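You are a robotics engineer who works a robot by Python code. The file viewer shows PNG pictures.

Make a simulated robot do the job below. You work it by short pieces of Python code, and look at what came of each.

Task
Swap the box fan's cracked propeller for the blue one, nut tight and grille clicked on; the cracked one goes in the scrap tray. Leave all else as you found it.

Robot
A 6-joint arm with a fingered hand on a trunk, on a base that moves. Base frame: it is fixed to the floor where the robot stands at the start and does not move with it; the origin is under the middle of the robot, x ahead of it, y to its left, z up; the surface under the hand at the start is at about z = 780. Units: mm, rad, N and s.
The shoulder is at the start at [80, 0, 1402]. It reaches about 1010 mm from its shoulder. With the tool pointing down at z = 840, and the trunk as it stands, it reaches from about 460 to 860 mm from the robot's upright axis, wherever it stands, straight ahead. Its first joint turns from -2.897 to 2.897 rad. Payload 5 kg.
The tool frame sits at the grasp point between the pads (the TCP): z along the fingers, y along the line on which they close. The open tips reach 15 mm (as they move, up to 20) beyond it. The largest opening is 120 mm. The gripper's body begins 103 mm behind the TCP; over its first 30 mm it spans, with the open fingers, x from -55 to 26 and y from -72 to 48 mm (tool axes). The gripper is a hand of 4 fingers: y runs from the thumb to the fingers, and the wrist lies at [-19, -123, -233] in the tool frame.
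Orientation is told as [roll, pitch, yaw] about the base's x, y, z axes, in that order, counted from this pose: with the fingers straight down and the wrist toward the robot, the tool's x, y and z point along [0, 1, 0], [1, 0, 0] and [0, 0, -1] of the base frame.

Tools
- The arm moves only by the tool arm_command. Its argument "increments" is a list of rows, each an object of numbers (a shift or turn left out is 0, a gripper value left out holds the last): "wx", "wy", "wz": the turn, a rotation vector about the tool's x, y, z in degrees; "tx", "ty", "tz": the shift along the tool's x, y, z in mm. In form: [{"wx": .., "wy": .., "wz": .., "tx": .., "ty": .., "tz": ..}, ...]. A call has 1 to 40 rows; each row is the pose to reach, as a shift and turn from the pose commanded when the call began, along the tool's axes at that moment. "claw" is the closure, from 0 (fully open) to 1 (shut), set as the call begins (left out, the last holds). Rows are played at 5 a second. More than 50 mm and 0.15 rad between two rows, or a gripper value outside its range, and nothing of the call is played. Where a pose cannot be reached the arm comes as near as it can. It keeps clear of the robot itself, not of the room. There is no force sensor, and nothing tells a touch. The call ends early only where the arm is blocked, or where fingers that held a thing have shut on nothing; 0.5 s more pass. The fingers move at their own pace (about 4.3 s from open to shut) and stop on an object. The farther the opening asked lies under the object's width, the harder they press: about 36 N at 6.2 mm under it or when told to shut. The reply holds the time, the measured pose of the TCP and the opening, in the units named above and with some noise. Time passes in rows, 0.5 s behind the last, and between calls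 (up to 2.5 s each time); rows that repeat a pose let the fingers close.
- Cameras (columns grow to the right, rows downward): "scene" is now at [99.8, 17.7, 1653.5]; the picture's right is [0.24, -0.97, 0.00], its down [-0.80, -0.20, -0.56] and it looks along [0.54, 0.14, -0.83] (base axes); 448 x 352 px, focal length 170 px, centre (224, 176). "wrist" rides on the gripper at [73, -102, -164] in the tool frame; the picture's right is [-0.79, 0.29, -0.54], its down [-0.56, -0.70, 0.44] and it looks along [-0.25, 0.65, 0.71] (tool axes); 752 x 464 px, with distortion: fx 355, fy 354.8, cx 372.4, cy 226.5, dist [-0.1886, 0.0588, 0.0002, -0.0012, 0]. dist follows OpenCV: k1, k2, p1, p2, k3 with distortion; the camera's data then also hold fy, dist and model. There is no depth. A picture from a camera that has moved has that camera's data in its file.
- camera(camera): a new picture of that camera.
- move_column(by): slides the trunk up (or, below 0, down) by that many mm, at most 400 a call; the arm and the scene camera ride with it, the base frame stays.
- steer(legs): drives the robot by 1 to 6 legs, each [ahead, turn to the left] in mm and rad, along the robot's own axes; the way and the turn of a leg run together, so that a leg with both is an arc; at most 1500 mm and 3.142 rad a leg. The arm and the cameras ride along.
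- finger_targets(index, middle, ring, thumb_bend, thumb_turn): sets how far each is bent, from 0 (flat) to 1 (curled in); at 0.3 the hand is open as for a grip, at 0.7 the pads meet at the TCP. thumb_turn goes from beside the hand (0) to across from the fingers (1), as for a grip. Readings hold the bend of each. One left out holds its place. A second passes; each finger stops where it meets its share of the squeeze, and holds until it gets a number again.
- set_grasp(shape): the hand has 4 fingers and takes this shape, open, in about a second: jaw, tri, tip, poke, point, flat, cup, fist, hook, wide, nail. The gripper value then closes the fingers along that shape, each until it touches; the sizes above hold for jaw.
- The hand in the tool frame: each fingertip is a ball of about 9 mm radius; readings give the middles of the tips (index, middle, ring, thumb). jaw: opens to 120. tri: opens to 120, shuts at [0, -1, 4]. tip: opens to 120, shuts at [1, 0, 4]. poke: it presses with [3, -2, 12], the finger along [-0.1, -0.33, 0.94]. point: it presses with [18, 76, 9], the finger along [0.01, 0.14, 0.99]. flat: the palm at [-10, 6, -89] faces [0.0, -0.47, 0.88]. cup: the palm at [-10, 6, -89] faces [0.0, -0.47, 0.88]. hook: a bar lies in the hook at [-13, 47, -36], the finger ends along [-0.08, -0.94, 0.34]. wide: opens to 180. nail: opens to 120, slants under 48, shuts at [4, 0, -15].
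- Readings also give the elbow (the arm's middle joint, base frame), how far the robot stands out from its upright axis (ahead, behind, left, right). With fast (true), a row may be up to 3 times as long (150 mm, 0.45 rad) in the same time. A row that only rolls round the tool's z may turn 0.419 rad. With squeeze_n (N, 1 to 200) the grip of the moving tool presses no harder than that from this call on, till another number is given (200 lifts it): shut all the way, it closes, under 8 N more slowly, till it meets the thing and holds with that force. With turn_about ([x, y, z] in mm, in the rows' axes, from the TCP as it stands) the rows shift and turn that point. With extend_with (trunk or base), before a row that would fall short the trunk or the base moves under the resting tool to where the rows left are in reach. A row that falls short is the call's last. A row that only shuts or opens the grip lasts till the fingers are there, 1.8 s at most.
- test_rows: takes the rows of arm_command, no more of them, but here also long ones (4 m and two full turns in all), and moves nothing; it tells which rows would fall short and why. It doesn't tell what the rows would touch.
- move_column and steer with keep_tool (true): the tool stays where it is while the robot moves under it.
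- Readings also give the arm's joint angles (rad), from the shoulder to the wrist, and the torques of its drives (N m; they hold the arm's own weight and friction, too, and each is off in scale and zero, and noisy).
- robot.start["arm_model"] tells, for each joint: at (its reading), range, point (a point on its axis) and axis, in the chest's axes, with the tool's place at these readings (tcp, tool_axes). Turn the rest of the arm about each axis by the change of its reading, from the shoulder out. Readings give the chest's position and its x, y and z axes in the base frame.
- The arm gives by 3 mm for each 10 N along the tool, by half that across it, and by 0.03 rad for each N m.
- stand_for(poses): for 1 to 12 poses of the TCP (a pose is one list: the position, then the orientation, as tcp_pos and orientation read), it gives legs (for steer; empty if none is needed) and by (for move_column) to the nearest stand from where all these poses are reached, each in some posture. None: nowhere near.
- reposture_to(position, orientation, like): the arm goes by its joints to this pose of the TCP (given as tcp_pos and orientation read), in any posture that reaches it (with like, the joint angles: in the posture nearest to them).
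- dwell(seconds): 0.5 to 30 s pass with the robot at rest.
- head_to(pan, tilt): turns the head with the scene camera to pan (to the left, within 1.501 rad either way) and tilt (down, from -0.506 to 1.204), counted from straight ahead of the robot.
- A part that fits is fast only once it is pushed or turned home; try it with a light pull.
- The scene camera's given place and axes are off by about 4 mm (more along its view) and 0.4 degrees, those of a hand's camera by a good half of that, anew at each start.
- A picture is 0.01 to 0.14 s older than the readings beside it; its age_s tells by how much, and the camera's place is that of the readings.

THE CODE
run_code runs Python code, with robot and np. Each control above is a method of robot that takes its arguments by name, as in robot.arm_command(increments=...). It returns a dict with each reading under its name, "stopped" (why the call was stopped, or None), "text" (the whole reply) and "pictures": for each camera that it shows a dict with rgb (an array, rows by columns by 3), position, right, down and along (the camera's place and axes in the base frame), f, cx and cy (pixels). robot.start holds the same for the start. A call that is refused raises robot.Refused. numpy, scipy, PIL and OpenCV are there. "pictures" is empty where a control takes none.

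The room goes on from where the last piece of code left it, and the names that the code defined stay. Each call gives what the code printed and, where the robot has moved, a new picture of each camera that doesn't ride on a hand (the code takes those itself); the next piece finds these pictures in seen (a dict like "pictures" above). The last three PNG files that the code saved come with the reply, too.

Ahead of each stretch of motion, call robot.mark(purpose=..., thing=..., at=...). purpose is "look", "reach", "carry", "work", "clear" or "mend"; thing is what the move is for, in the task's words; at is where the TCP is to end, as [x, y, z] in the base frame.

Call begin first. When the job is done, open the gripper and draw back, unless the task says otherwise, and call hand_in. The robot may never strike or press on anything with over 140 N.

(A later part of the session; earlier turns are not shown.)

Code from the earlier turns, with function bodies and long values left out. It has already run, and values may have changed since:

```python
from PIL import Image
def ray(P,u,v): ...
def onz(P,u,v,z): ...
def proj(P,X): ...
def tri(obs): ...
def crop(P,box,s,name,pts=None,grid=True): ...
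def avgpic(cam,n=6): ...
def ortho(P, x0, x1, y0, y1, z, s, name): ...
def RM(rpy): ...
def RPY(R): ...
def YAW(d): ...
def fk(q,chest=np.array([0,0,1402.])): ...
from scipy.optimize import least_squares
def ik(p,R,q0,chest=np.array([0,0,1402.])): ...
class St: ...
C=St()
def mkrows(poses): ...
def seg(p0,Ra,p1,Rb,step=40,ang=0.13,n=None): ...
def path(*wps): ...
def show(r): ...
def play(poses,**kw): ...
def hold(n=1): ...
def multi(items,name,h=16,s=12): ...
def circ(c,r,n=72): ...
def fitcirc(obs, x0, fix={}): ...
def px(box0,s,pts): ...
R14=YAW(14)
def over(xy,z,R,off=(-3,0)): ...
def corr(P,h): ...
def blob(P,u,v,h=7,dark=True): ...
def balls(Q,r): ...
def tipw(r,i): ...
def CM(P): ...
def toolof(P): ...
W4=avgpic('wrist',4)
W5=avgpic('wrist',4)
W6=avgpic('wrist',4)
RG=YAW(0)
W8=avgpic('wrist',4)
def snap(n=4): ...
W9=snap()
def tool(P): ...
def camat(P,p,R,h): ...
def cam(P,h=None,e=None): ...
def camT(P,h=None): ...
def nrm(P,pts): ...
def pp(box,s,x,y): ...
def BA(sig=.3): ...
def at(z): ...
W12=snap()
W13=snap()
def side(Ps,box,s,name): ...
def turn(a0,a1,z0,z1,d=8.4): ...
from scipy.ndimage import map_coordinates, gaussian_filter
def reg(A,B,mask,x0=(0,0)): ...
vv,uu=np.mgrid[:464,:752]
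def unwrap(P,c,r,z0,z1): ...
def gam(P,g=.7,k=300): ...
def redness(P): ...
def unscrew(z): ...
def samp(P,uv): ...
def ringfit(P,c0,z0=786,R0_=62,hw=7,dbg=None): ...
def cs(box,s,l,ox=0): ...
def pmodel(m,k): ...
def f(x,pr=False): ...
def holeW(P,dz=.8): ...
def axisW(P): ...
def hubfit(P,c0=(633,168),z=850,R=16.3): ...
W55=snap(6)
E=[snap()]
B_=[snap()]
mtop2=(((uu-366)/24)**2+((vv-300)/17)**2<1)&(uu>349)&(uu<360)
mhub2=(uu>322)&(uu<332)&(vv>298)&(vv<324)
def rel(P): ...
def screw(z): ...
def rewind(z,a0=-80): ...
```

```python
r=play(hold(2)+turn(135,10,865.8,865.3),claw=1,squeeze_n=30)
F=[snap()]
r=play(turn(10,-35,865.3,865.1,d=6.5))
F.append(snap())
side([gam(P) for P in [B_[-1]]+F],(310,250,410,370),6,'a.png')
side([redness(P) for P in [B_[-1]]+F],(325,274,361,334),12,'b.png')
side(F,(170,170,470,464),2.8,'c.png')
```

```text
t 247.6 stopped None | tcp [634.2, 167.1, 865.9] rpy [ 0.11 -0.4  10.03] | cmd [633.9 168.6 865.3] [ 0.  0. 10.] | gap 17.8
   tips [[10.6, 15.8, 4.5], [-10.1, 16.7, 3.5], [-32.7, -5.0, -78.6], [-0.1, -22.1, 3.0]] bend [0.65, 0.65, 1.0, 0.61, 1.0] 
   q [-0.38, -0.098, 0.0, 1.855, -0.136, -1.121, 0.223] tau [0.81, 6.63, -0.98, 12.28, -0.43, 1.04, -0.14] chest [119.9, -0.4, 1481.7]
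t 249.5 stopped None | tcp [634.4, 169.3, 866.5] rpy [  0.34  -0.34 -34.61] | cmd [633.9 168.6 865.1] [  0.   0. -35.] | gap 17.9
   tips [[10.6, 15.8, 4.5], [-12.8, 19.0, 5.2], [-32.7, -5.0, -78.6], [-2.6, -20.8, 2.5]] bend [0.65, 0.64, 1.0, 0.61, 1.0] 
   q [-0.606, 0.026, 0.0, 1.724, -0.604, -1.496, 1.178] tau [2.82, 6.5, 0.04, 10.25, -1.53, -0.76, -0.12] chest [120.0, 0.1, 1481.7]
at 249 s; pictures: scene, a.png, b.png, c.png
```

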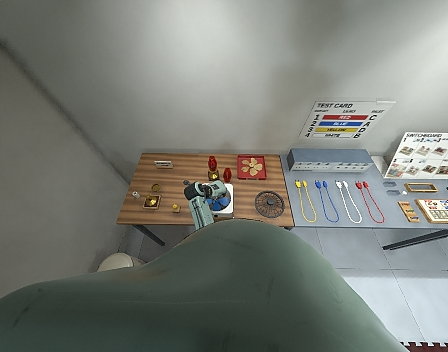

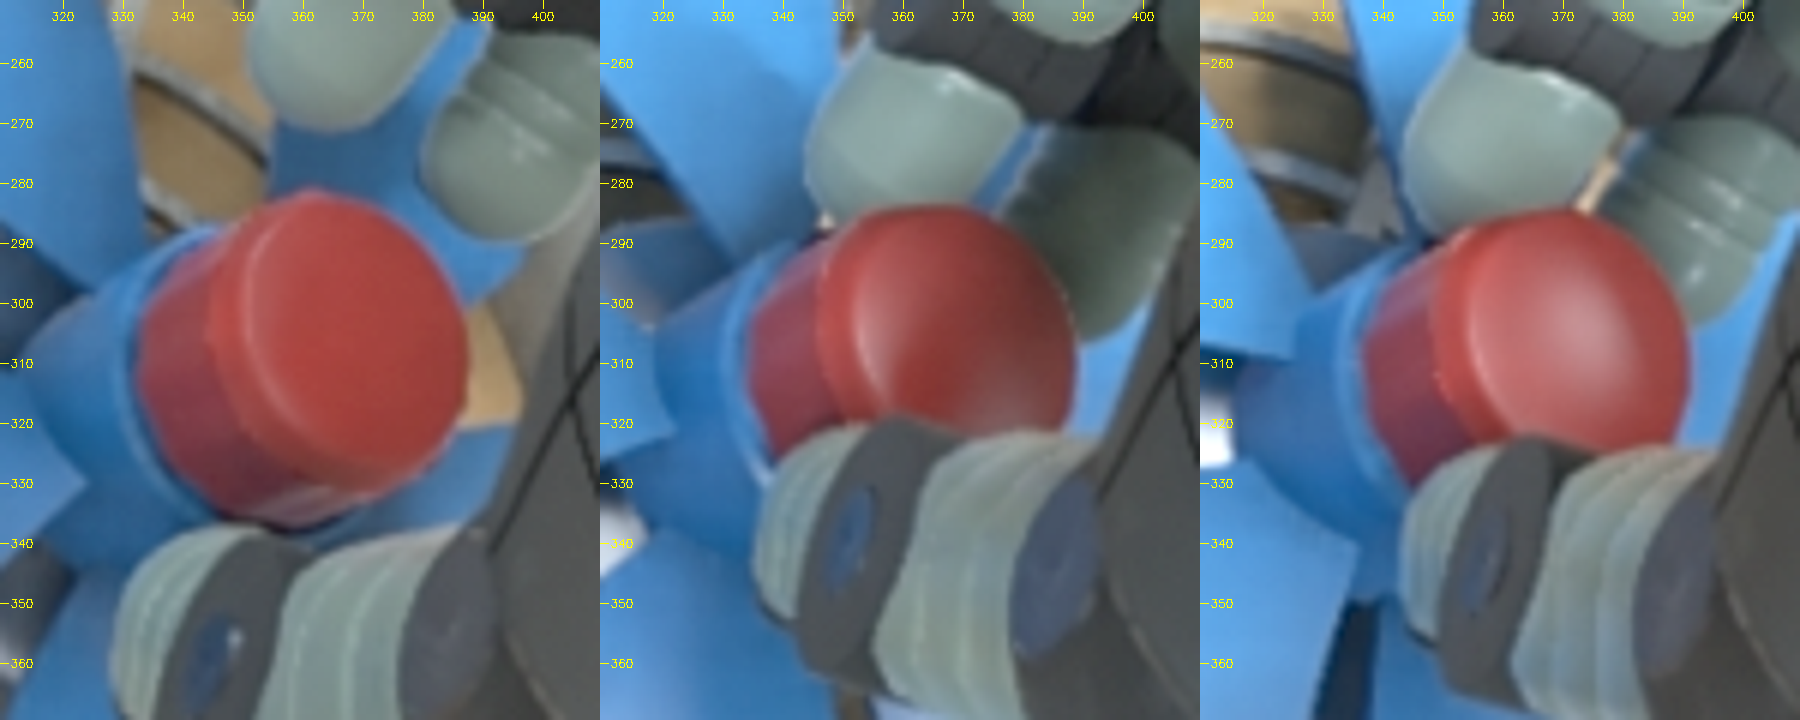

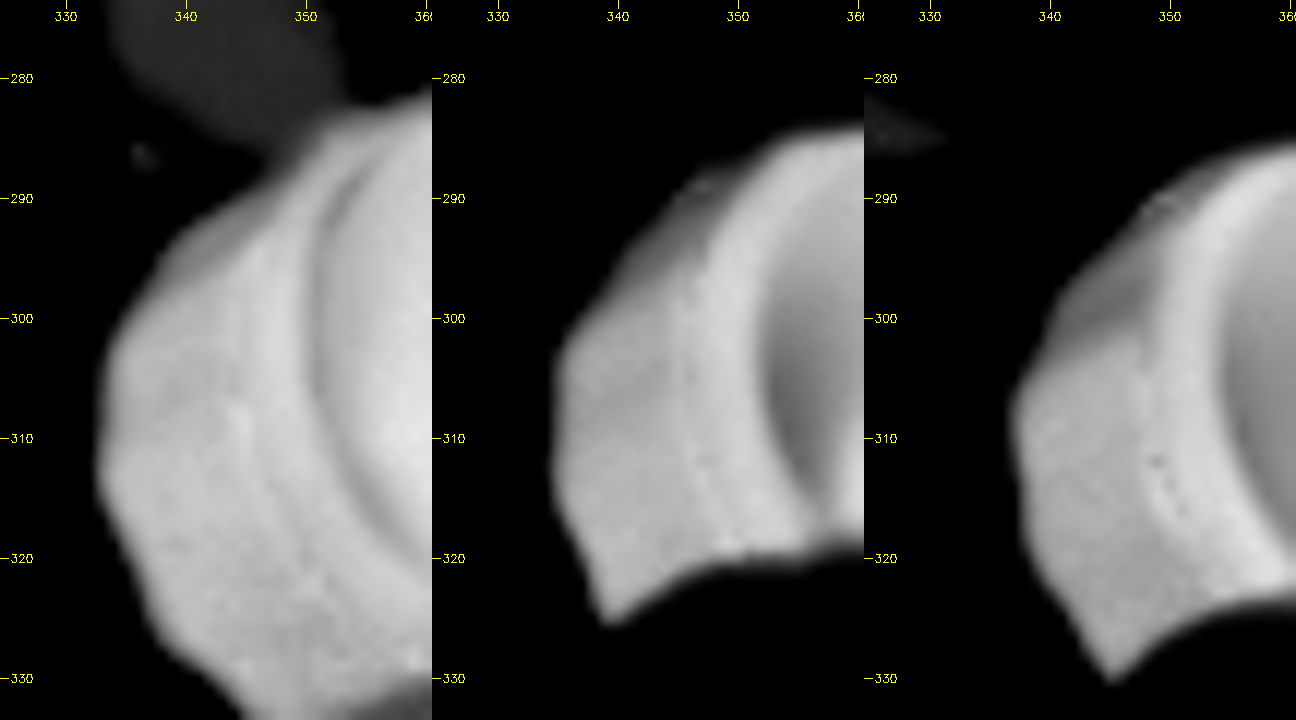

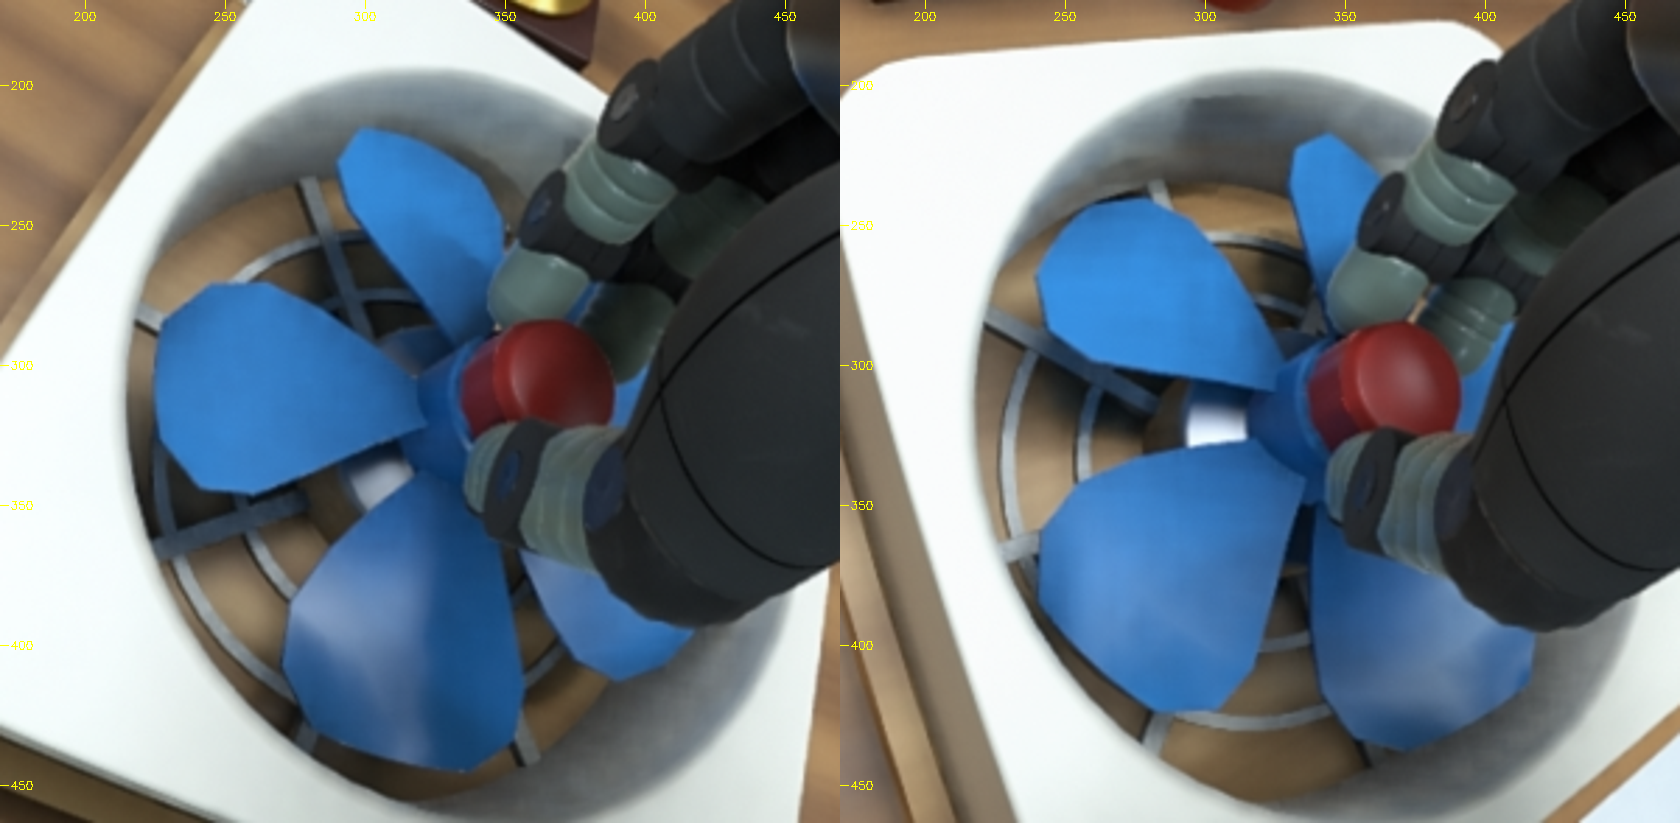

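```python
r=play(turn(-35,-50,865.1,865.3,d=3.8))
F.append(snap())
side([gam(P) for P in F],(310,250,410,370),6,'a.png')
side([redness(P) for P in F],(325,274,365,340),12,'b.png')
def lobes(P):
    # phase of the 12 lobes, from the lower outline, in the world
    Q=cam(P);Rn=redness(P);c=np.array([633.3,168.]);d=Q['position'][:2]-c;a0=np.degrees(np.arctan2(d[1],d[0]));A=a0+np.arange(-65,12,1.);rs=[]
    for a in np.radians(A):
        rr=np.arange(20,8,-.05);s=samp(Rn,proj(Q,np.c_[c[0]+rr*np.cos(a),c[1]+rr*np.sin(a),rr*0+850]))[:,0]
        rs.append(rr[np.argmax(s>75)])
    rs=np.array(rs);a=np.radians(A);M=np.c_[a*0+1,np.cos(a),np.sin(a),np.cos(12*a),np.sin(12*a)];k=np.linalg.lstsq(M,rs,rcond=None)[0]
    return (np.degrees(np.arctan2(k[4],k[3]))/12%30).round(1),np.hypot(k[3],k[4]).round(2),k[:3]
for P in [W12,W13]+F: print(lobes(P))
```

```text
t 250.6 stopped None | tcp [635.5, 170.0, 865.6] rpy [  0.11  -0.4  -49.16] | cmd [633.9 168.6 865.3] [  0.   0. -50.] | gap 18.4
   tips [[12.2, 14.1, 3.7], [-12.6, 18.1, 4.8], [-32.7, -5.0, -78.6], [-2.2, -21.4, 1.1]] bend [0.67, 0.64, 1.0, 0.61, 1.0] 
   q [-0.634, 0.103, 0.0, 1.634, -0.651, -1.651, 1.41] tau [3.54, 5.82, -0.56, 8.84, -1.88, -1.67, -0.04] chest [118.8, 1.3, 1482.1]
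(np.float64(26.9), np.float64(0.23), array([13.3 ,  1.41,  1.29]))
(np.float64(28.5), np.float64(0.26), array([14.15,  0.14,  0.51]))
(np.float64(13.1), np.float64(0.19), array([12.71, -0.41,  0.62]))
(np.float64(11.5), np.float64(0.22), array([11.94, -0.46,  1.3 ]))
(np.float64(4.3), np.float64(0.48), array([6.86, 3.13, 6.94]))
at 251 s; pictures: scene, a.png, b.png
```

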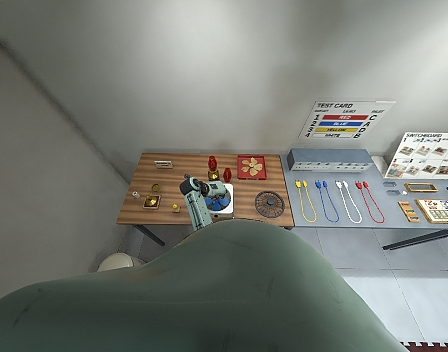

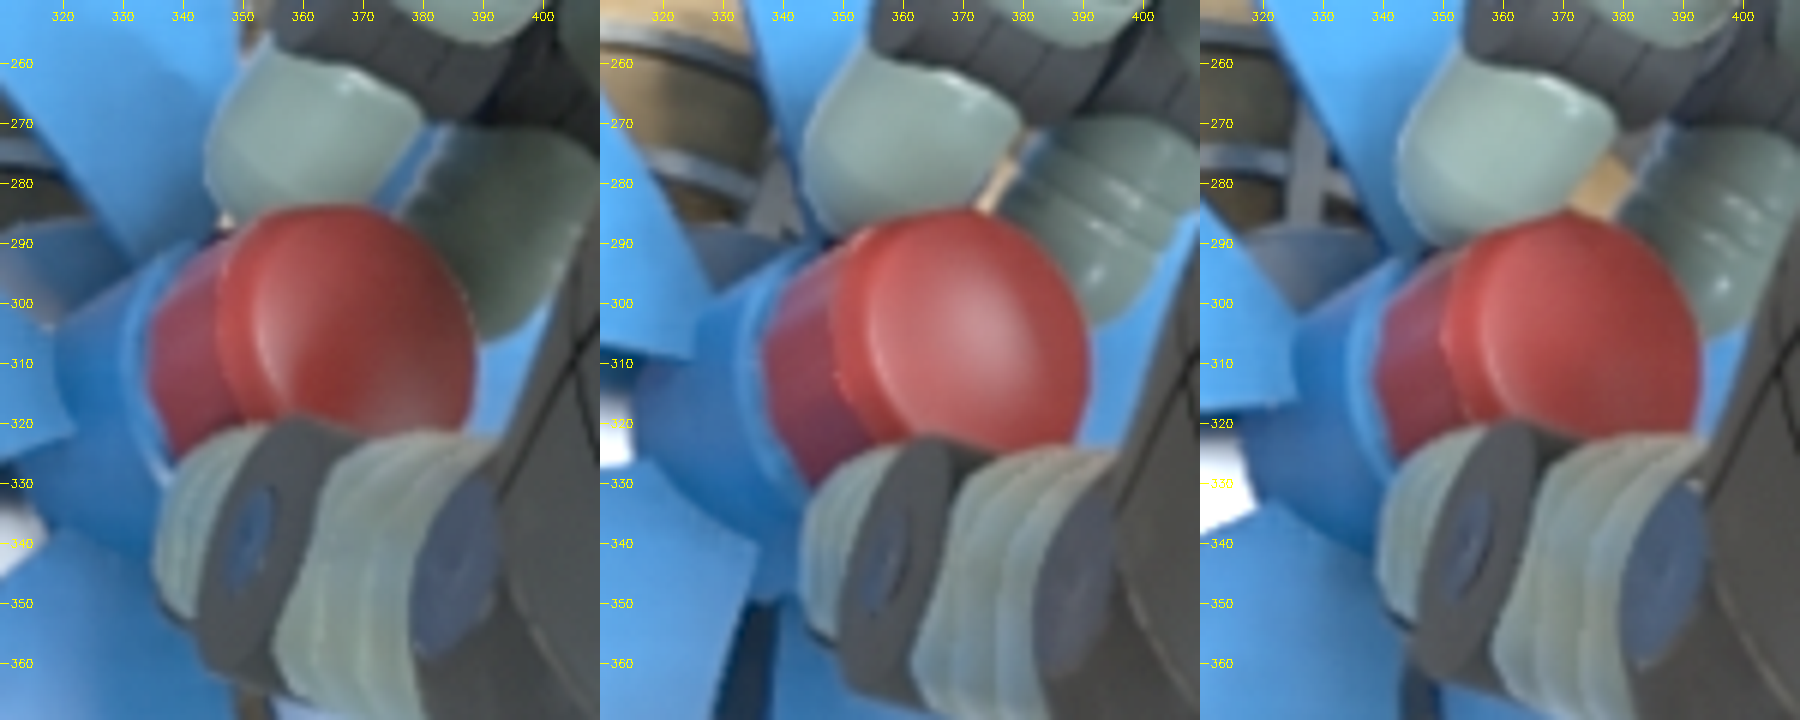

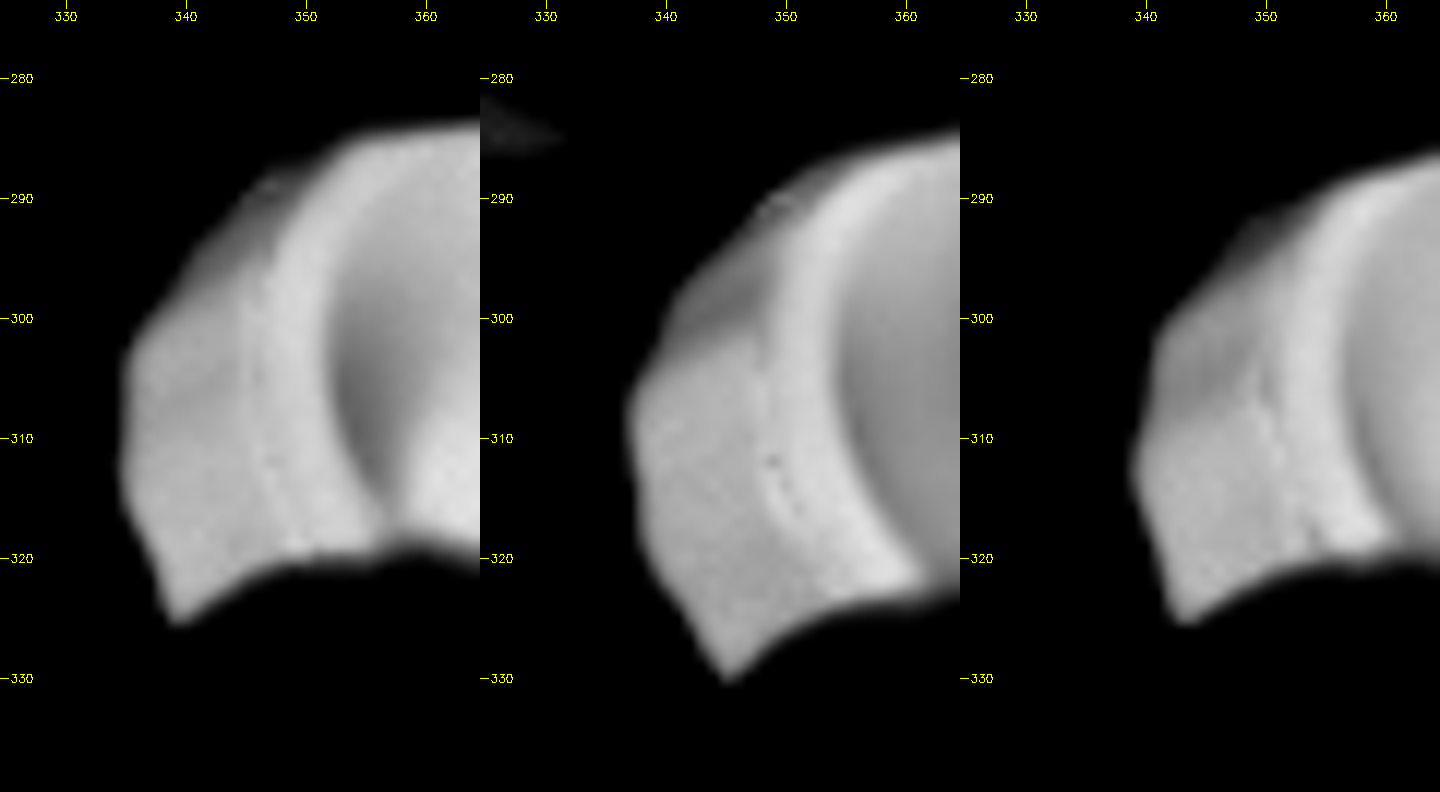

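```python
robot.mark(purpose='clear',thing='nut',at=at(892).tolist())
r=play(hold(2)+[(at(872),YAW(-50)),(at(882),YAW(-48)),(at(894),YAW(-44))],claw=0.55)
W60=snap()
robot.mark(purpose='reach',thing='grille',at=[700,-140,827])
r=play(path(([640,140,905],YAW(-38),35),([675,-30,900],YAW(-12),45),([696,-120,870],YAW(-2),35),([700.5,-139,848],RG,15))+[(np.array([700.5,-139,848]),RG)])
W61=snap()
side([W60,W61],(170,170,470,464),2.8,'a.png')
ims=[]
for P in (W9,W61):
    crop(cam(P),(290,240,420,390),6,'/tmp/t.bmp',circ([699,-140.5,824.5],19.3));ims.append(np.array(Image.open('/tmp/t.bmp')))
Image.fromarray(np.hstack(ims)).save('b.png')
```

```text
t 253.5 stopped None | tcp [633.3, 168.4, 893.4] rpy [  0.06  -0.06 -44.12] | cmd [633.9 168.6 894. ] [  0.   0. -44.] | gap 54.1
   tips [[10.7, 35.4, 4.7], [-11.5, 36.0, 4.5], [-33.0, -8.3, -66.0], [0.3, -37.3, 4.0]] bend [0.52, 0.52, 0.95, 0.53, 1.0] 
   q [-0.625, 0.079, 0.0, 1.747, -0.641, -1.67, 1.278] tau [1.4, 10.33, 0.37, 10.5, -1.46, 0.64, -0.03] chest [119.1, 1.0, 1481.5]
t 256.1 stopped None | tcp [700.1, -139.7, 848.4] rpy [ 0.17  0.   -0.11] | cmd [ 700.5 -139.   848. ] [0. 0. 0.] | gap 54.1
   tips [[10.7, 35.4, 4.7], [-11.5, 36.0, 4.5], [-33.0, -8.3, -66.0], [0.3, -37.3, 4.0]] bend [0.52, 0.52, 0.95, 0.53, 1.0] 
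   q [0.4, 0.075, 0.0, 1.616, 0.267, -1.1, -0.447] tau [0.48, 10.54, 0.22, 11.61, 0.21, 1.28, 0.03] chest [118.7, 1.0, 1481.5]
at 256 s; pictures: scene, a.png, b.png
```

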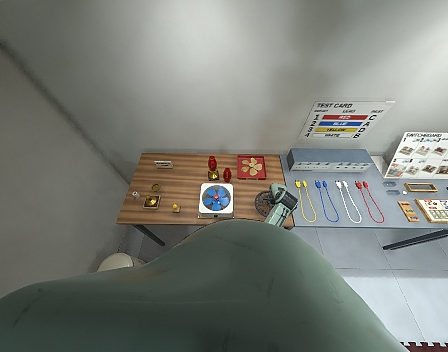

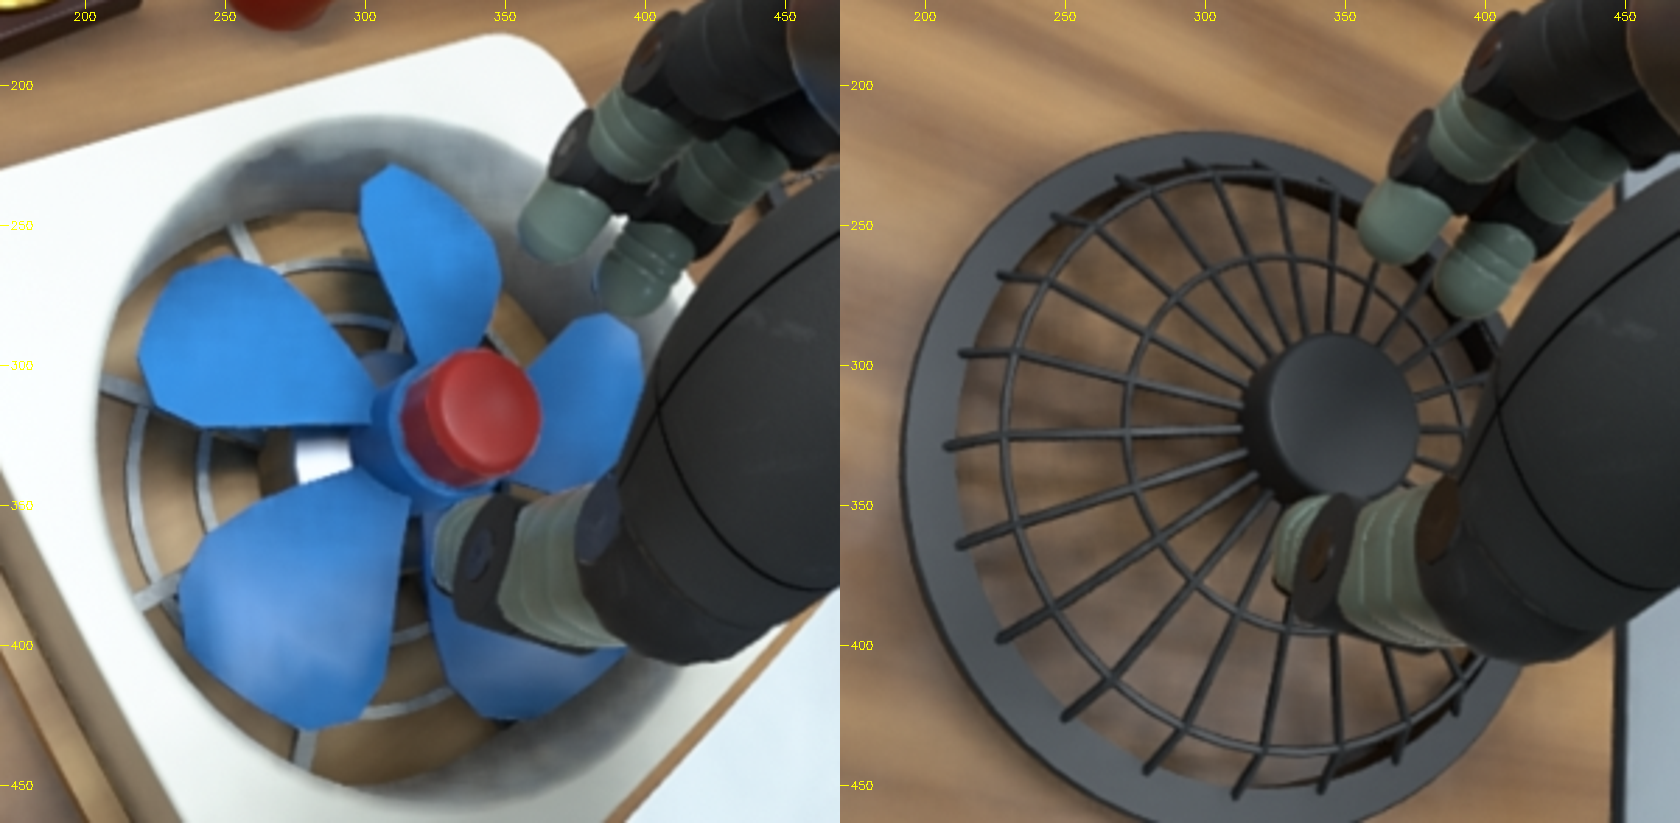

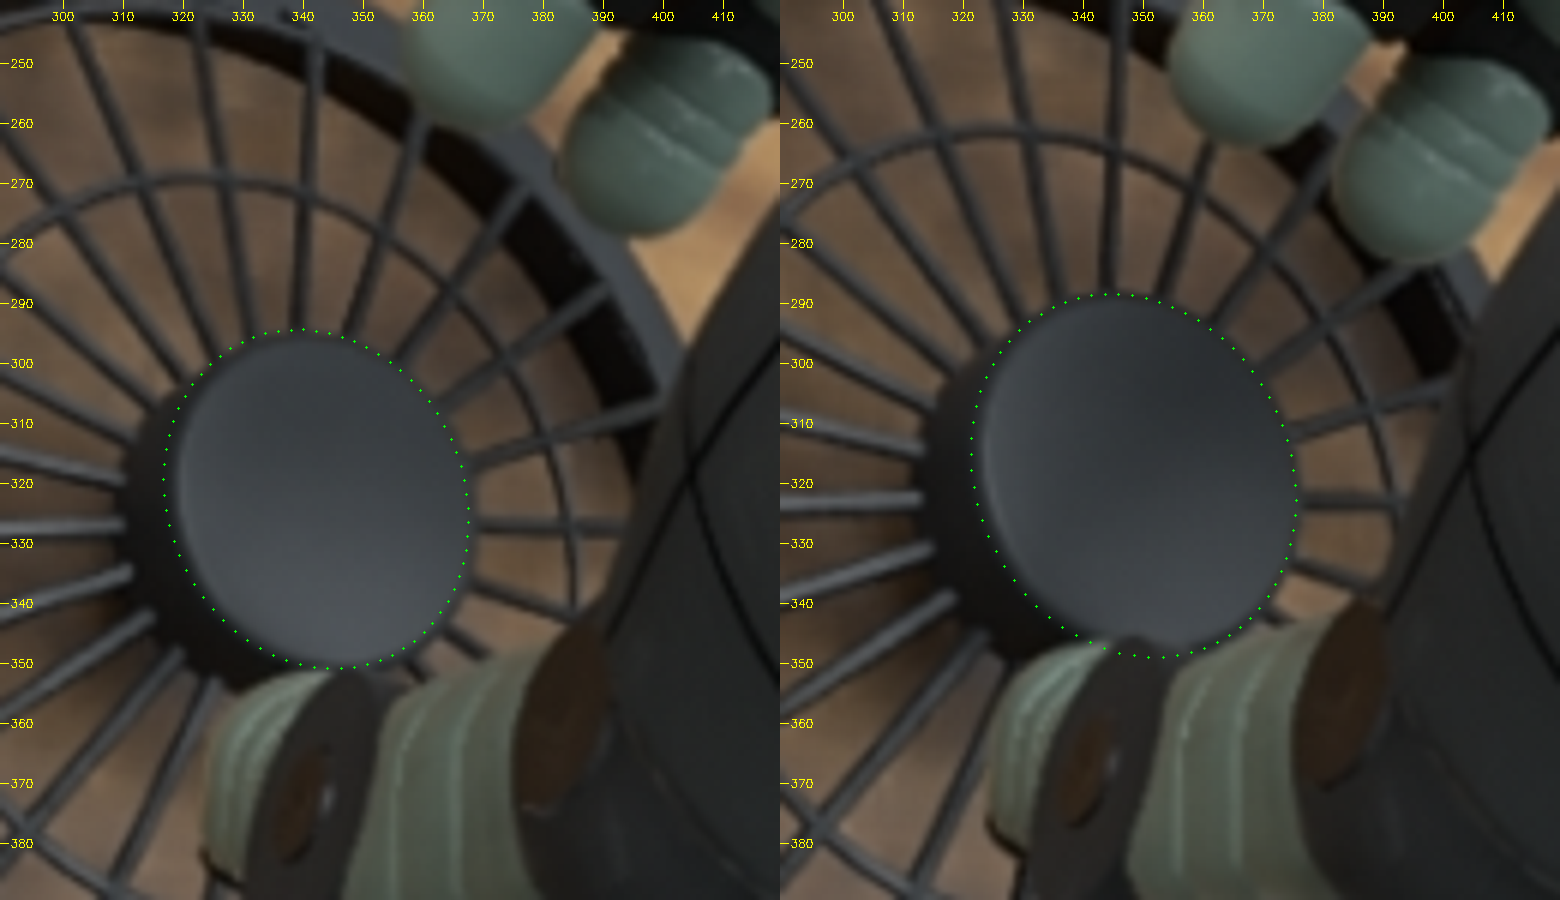

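```python
p=np.array([700.2,-139.8,825.])
r=play(path((p+[0,0,8],RG,8),(p,RG,4)))
r=play(hold(3),claw=1,squeeze_n=36)
W62=snap()
robot.mark(purpose='carry',thing='grille',at=[634,169,893])
r=play(path((p+[0,0,14],RG,5)))
W63=snap()
side([W8,W62,W63],(310,240,420,380),5.4,'a.png')
d=reg(W8,W63,(uu>335)&(uu<350)&(vv>295)&(vv<320));print(d)
if r['finger_gap']>20 and np.abs(d[0][:2]).max()<4:
    r=play(path(([699,-136,885],RG,23),([694,-110,922],YAW(2),24),([680,-50,936],YAW(5),32),([642,135,936],YAW(13),38),([634.5,168,930],R14,18),([634.3,169.5,910],R14,8))+[(np.array([634.3,169.5,910]),R14)])
    W64=snap(6)
    side([W6,W64],(100,160,460,464),2.5,'b.png')
```

```text
t 257.2 stopped None | tcp [698.7, -141.0, 825.6] rpy [ 0.17  0.   -0.11] | cmd [ 700.2 -139.8  825. ] [0. 0. 0.] | gap 54.1
   tips [[10.7, 35.4, 4.7], [-11.5, 36.0, 4.5], [-33.0, -8.3, -66.0], [0.3, -37.3, 4.0]] bend [0.52, 0.52, 0.95, 0.53, 1.0] 
   q [0.401, 0.075, 0.0, 1.55, 0.278, -1.035, -0.468] tau [1.28, 11.41, -0.3, 11.77, 0.44, 1.28, 0.01] chest [118.9, 0.7, 1481.5]
t 259.5 stopped None | tcp [698.5, -140.8, 825.8] rpy [ 0.11 -0.34 -0.11] | cmd [ 700.2 -139.8  825. ] [0. 0. 0.] | gap 25.7
   tips [[11.6, 22.4, 5.1], [-12.8, 22.7, 3.9], [-32.6, -6.9, -74.6], [-0.2, -25.1, 4.7]] bend [0.62, 0.61, 1.0, 0.6, 1.0] 
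   q [0.403, 0.072, 0.0, 1.555, 0.281, -1.033, -0.471] tau [1.56, 10.87, 0.17, 10.55, 0.34, 1.0, -0.1] chest [118.3, 0.1, 1481.8]
t 260.5 stopped None | tcp [698.6, -141.5, 839.3] rpy [ 0.11 -0.06 -0.17] | cmd [ 700.2 -139.8  839. ] [0. 0. 0.] | gap 25.7
   tips [[11.6, 22.4, 5.1], [-12.4, 23.6, 3.9], [-33.4, -4.8, -76.5], [0.4, -25.0, 3.7]] bend [0.62, 0.61, 1.0, 0.6, 1.0] 
   q [0.401, 0.075, 0.0, 1.592, 0.272, -1.075, -0.457] tau [1.64, 11.31, 0.13, 11.87, 0.46, 1.14, -0.04] chest [118.7, 0.7, 1482.1]
(array([ 1.21, -0.86,  1.01]), np.float64(1.1321913843848015))
t 264.4 stopped None | tcp [633.0, 168.9, 908.8] rpy [-0.11 -0.11 14.04] | cmd [634.3 169.5 910. ] [ 0.  0. 14.] | gap 25.7
   tips [[11.6, 22.4, 5.1], [-12.4, 23.6, 3.9], [-33.4, -4.8, -76.5], [0.4, -25.0, 3.7]] bend [0.62, 0.61, 1.0, 0.6, 1.0] 
   q [-0.36, -0.079, 0.0, 1.97, -0.073, -1.244, 0.115] tau [1.51, 7.8, -0.92, 11.42, -0.28, 1.57, 0.04] chest [118.5, 0.9, 1482.1]
at 264 s; pictures: scene, a.png, b.png
```

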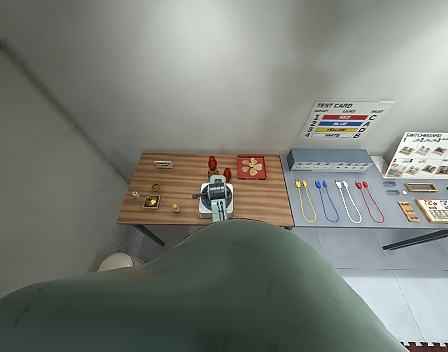

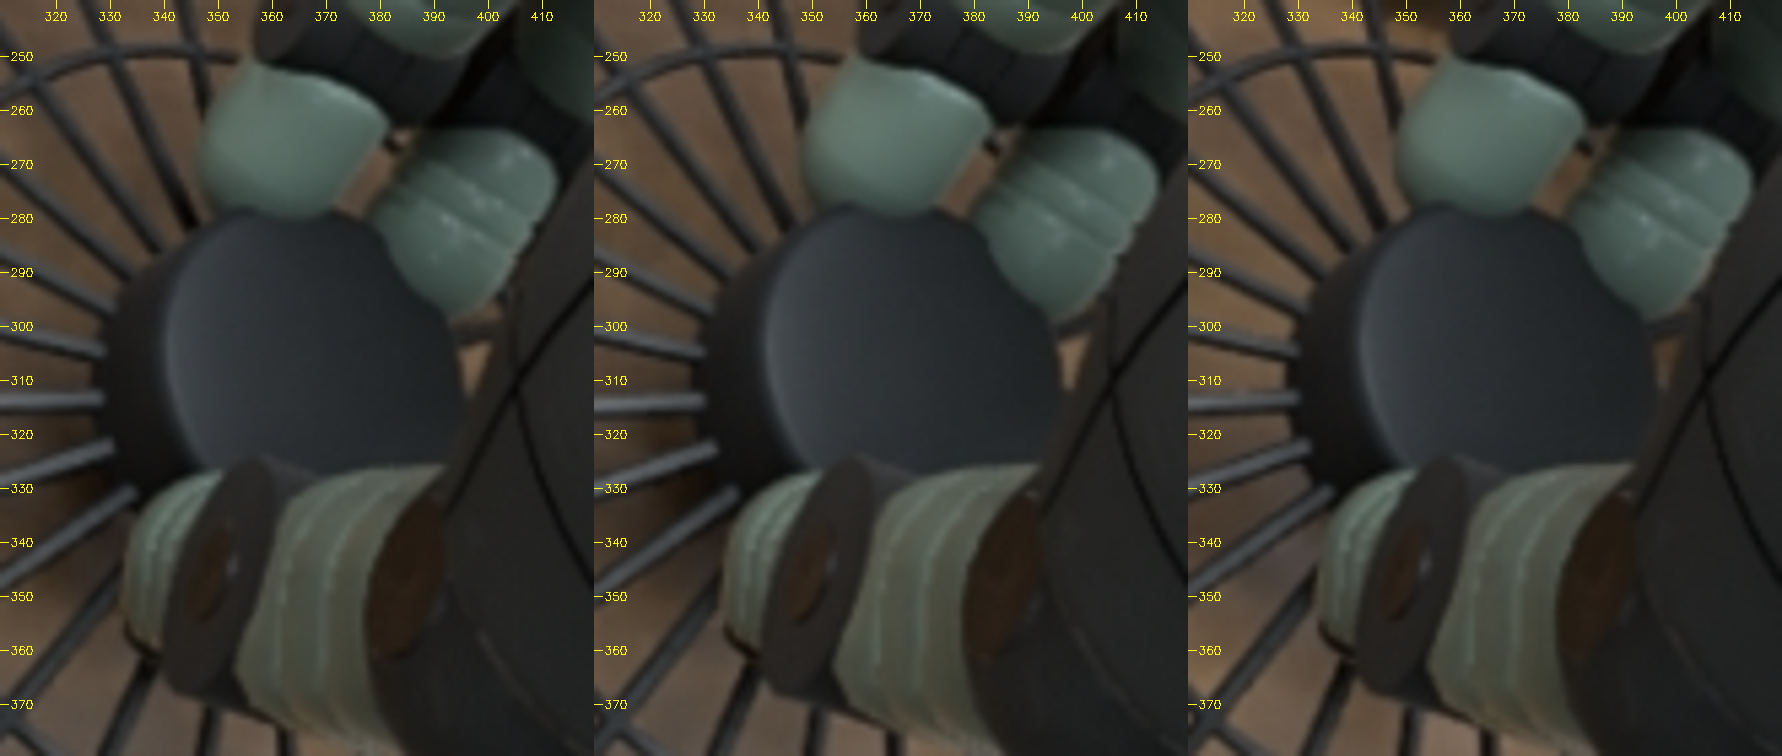

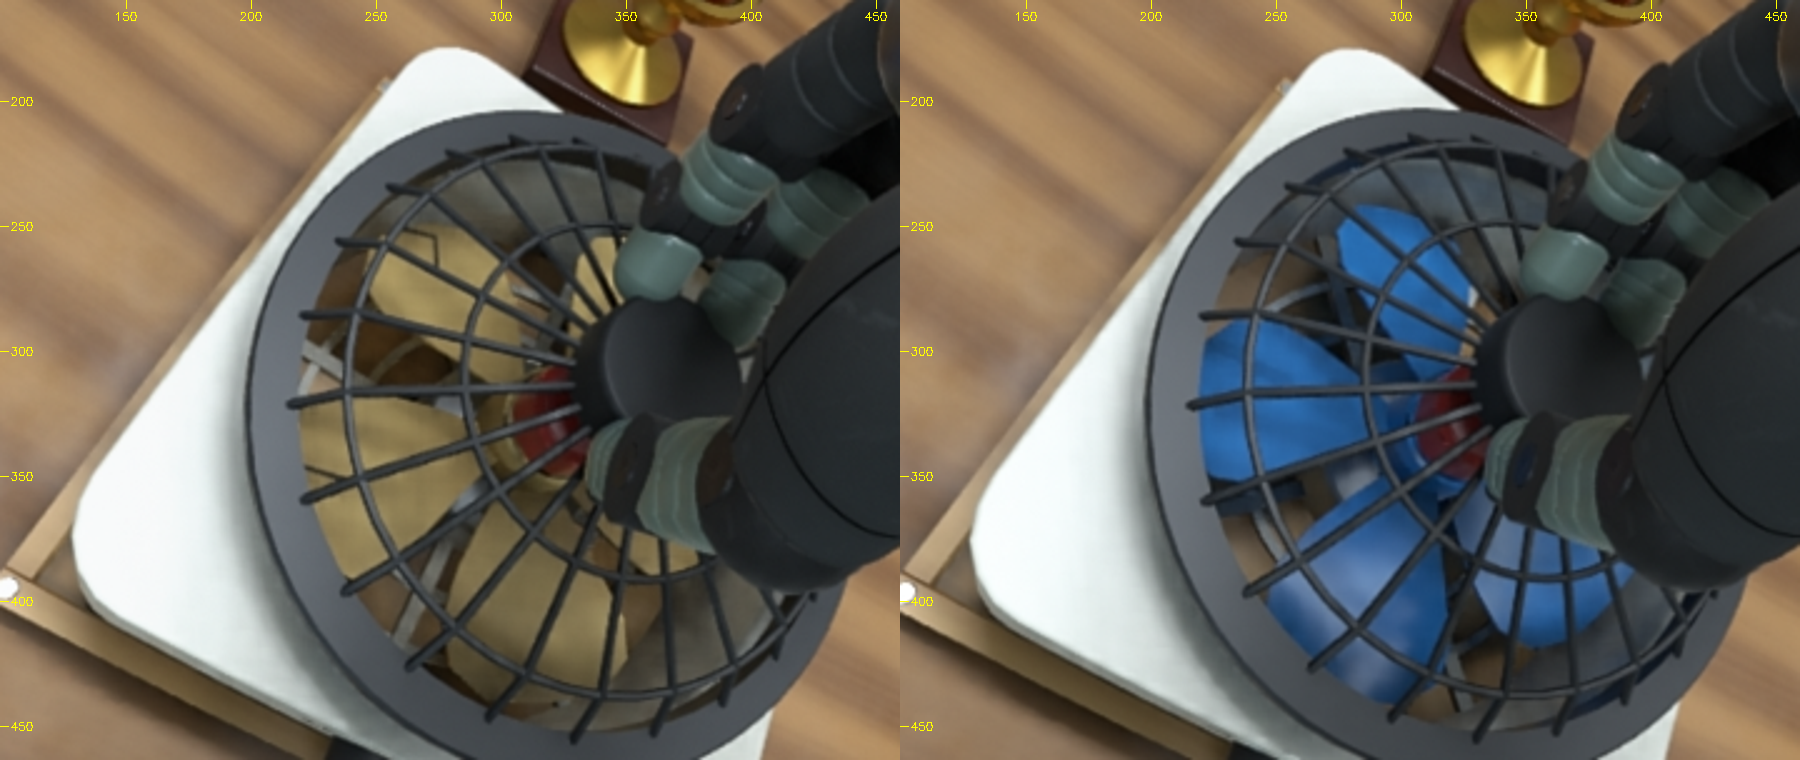

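```python
g=np.array([634.5,169.0,0])
def gz(z): return g+[0,0,z]
robot.mark(purpose='work',thing='grille',at=gz(891).tolist())
r=play(path((gz(902),R14,4),(gz(884),R14,2.3)))
W65=snap(6)
side([W5,W65],(100,160,460,464),2.5,'b.png')
side([W5,W65],(170,290,290,464),7,'a.png')
```

```text
t 266.7 stopped None | tcp [632.9, 169.3, 891.2] rpy [ 0.17 -0.74 13.98] | cmd [634.5 169.  884. ] [ 0.  0. 14.] | gap 25.1
   tips [[11.3, 20.4, 5.6], [-12.0, 23.2, 3.8], [-33.4, -4.8, -76.5], [0.1, -25.3, 4.0]] bend [0.62, 0.61, 1.0, 0.6, 1.0] 
   q [-0.358, -0.089, 0.0, 1.918, -0.072, -1.176, 0.119] tau [1.98, 3.53, -0.83, 5.23, -1.12, 0.91, -0.2] chest [116.6, -0.5, 1481.9]
at 267 s; pictures: scene, b.png, a.png
```

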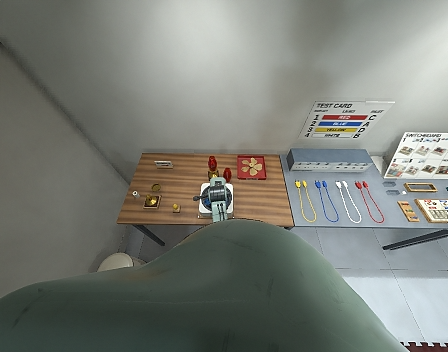

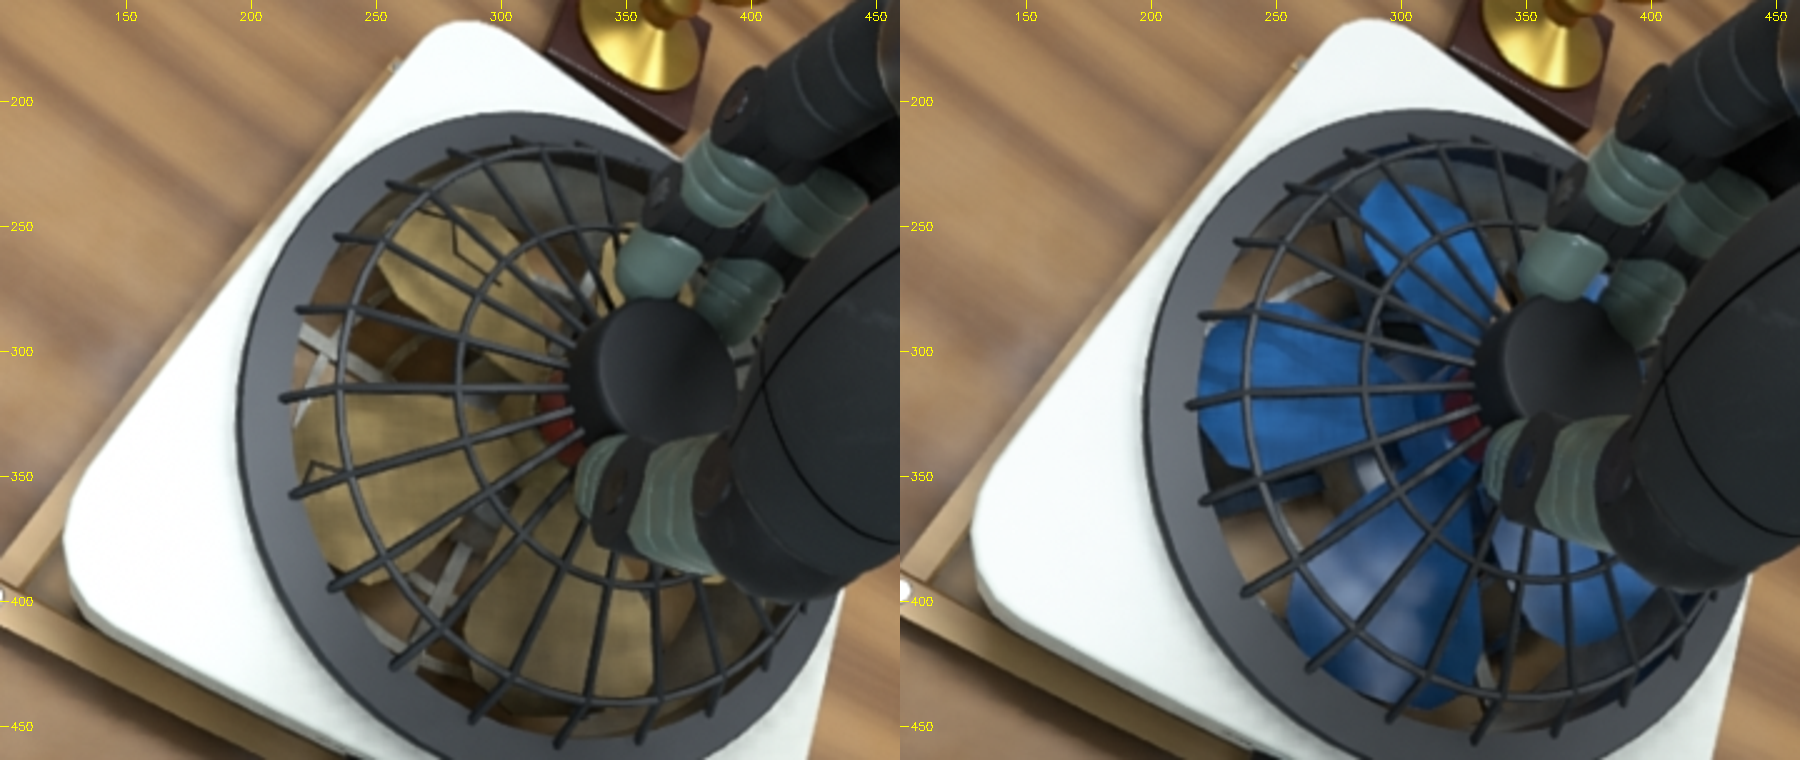

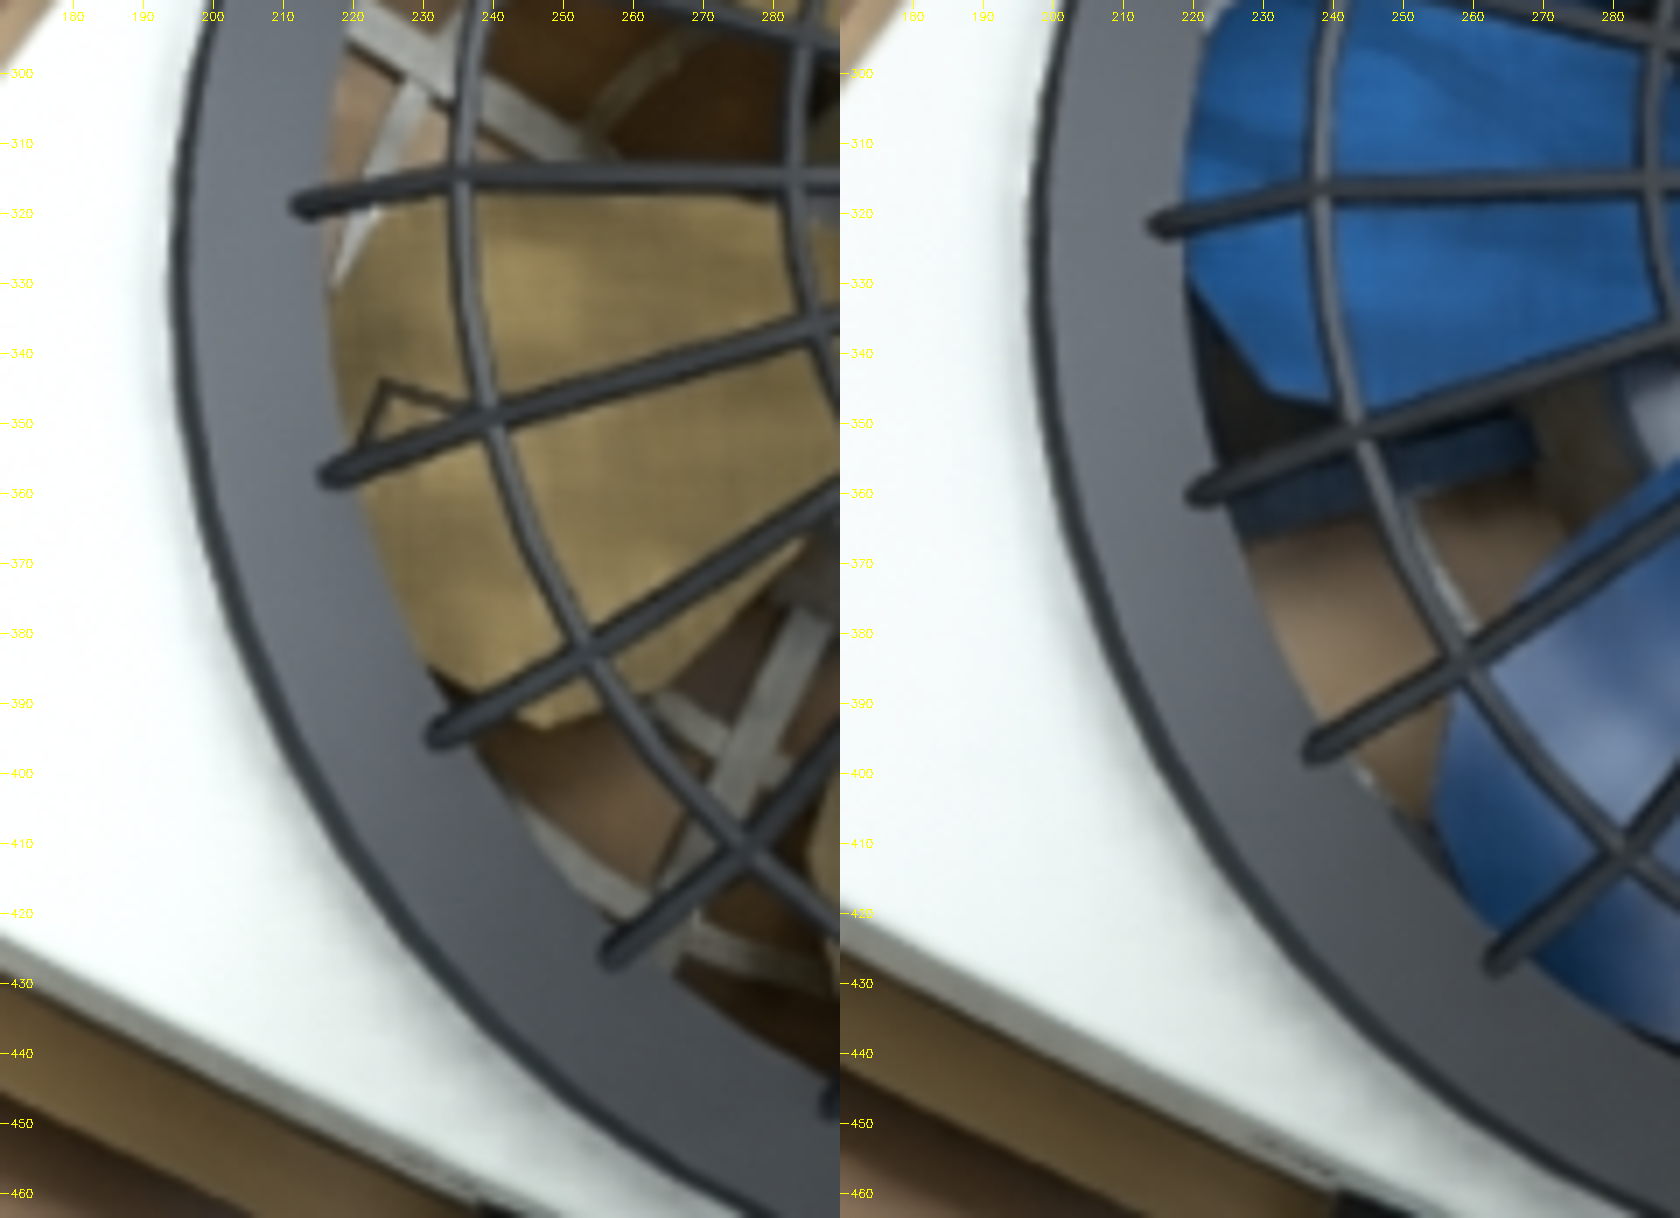

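```python
def reg2(A,B,mask,x0=(0,0)):
    v_,u_=np.nonzero(mask);a=gaussian_filter(A['rgb'][...,2].astype(float),1)[v_,u_];Bf=gaussian_filter(B['rgb'][...,2].astype(float),1)
    s=least_squares(lambda x:map_coordinates(Bf,[v_+x[1],u_+x[0]],order=1)*x[2]+x[3]-a,[x0[0]+.1,x0[1]+.1,1.,0]);return s.x[:2]
def edge(P,pts,nrmls,hw=4):
    out=[]
    for X,n in zip(pts,nrmls):
        t=np.arange(-hw,hw,.05);L=X+t[:,None]*n;s=gaussian_filter(samp(P,proj(cam(P),L))[:,2],4);gr=np.abs(np.gradient(s));w=np.clip(gr-.5*gr.max(),0,None);out.append((w[:,None]*L).sum(0)/w.sum())
    return np.array(out)
def seat(P):
    a=np.radians(np.r_[22:150:4]);n=np.c_[np.cos(a),np.sin(a),0*a];e=edge(P,np.array([633.3,168,853])+89.5*n,n)
    c=least_squares(lambda x:np.hypot(*(e[:,:2]-x).T)-89.8,[633,168]).x
    th=np.radians(12.9);ex=np.array([np.cos(th),np.sin(th),0]);ey=np.array([-np.sin(th),np.cos(th),0]);o=np.array([633.3,168,851])
    L=edge(P,[o+93.5*ey+t*ex for t in range(-65,66,10)],[ey]*14);Bk=edge(P,[o+93.5*ex+t*ey for t in range(35,71,5)],[ex]*8)
    return np.array([np.mean(Bk@ex)-c@ex[:2],np.mean(L@ey)-c@ey[:2]])
r=play(path((gz(893.3),R14,2.4)))
W66=snap(6)
for n,P in dict(W4=W4,W5=W5,W65=W65,W66=W66).items(): print(n,seat(P))
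side([W65,W66],(100,160,460,464),2.5,'b.png')
```

```text
t 267.8 stopped None | tcp [632.5, 169.1, 891.6] rpy [ 0.06 -0.23 13.98] | cmd [634.5 169.  893.3] [ 0.  0. 14.] | gap 24.7
   tips [[10.8, 22.2, 4.8], [-12.0, 23.2, 3.8], [-33.4, -4.8, -76.5], [0.1, -25.3, 4.0]] bend [0.62, 0.61, 1.0, 0.6, 1.0] 
   q [-0.36, -0.091, 0.0, 1.927, -0.072, -1.189, 0.119] tau [2.44, 9.58, -0.34, 13.66, -0.87, 1.49, -0.25] chest [117.9, -0.2, 1481.5]
W4 [92.71 94.36]
W5 [92.63 94.44]
W65 [92.6  94.25]
W66 [92.69 94.33]
at 268 s; pictures: scene, b.png
```

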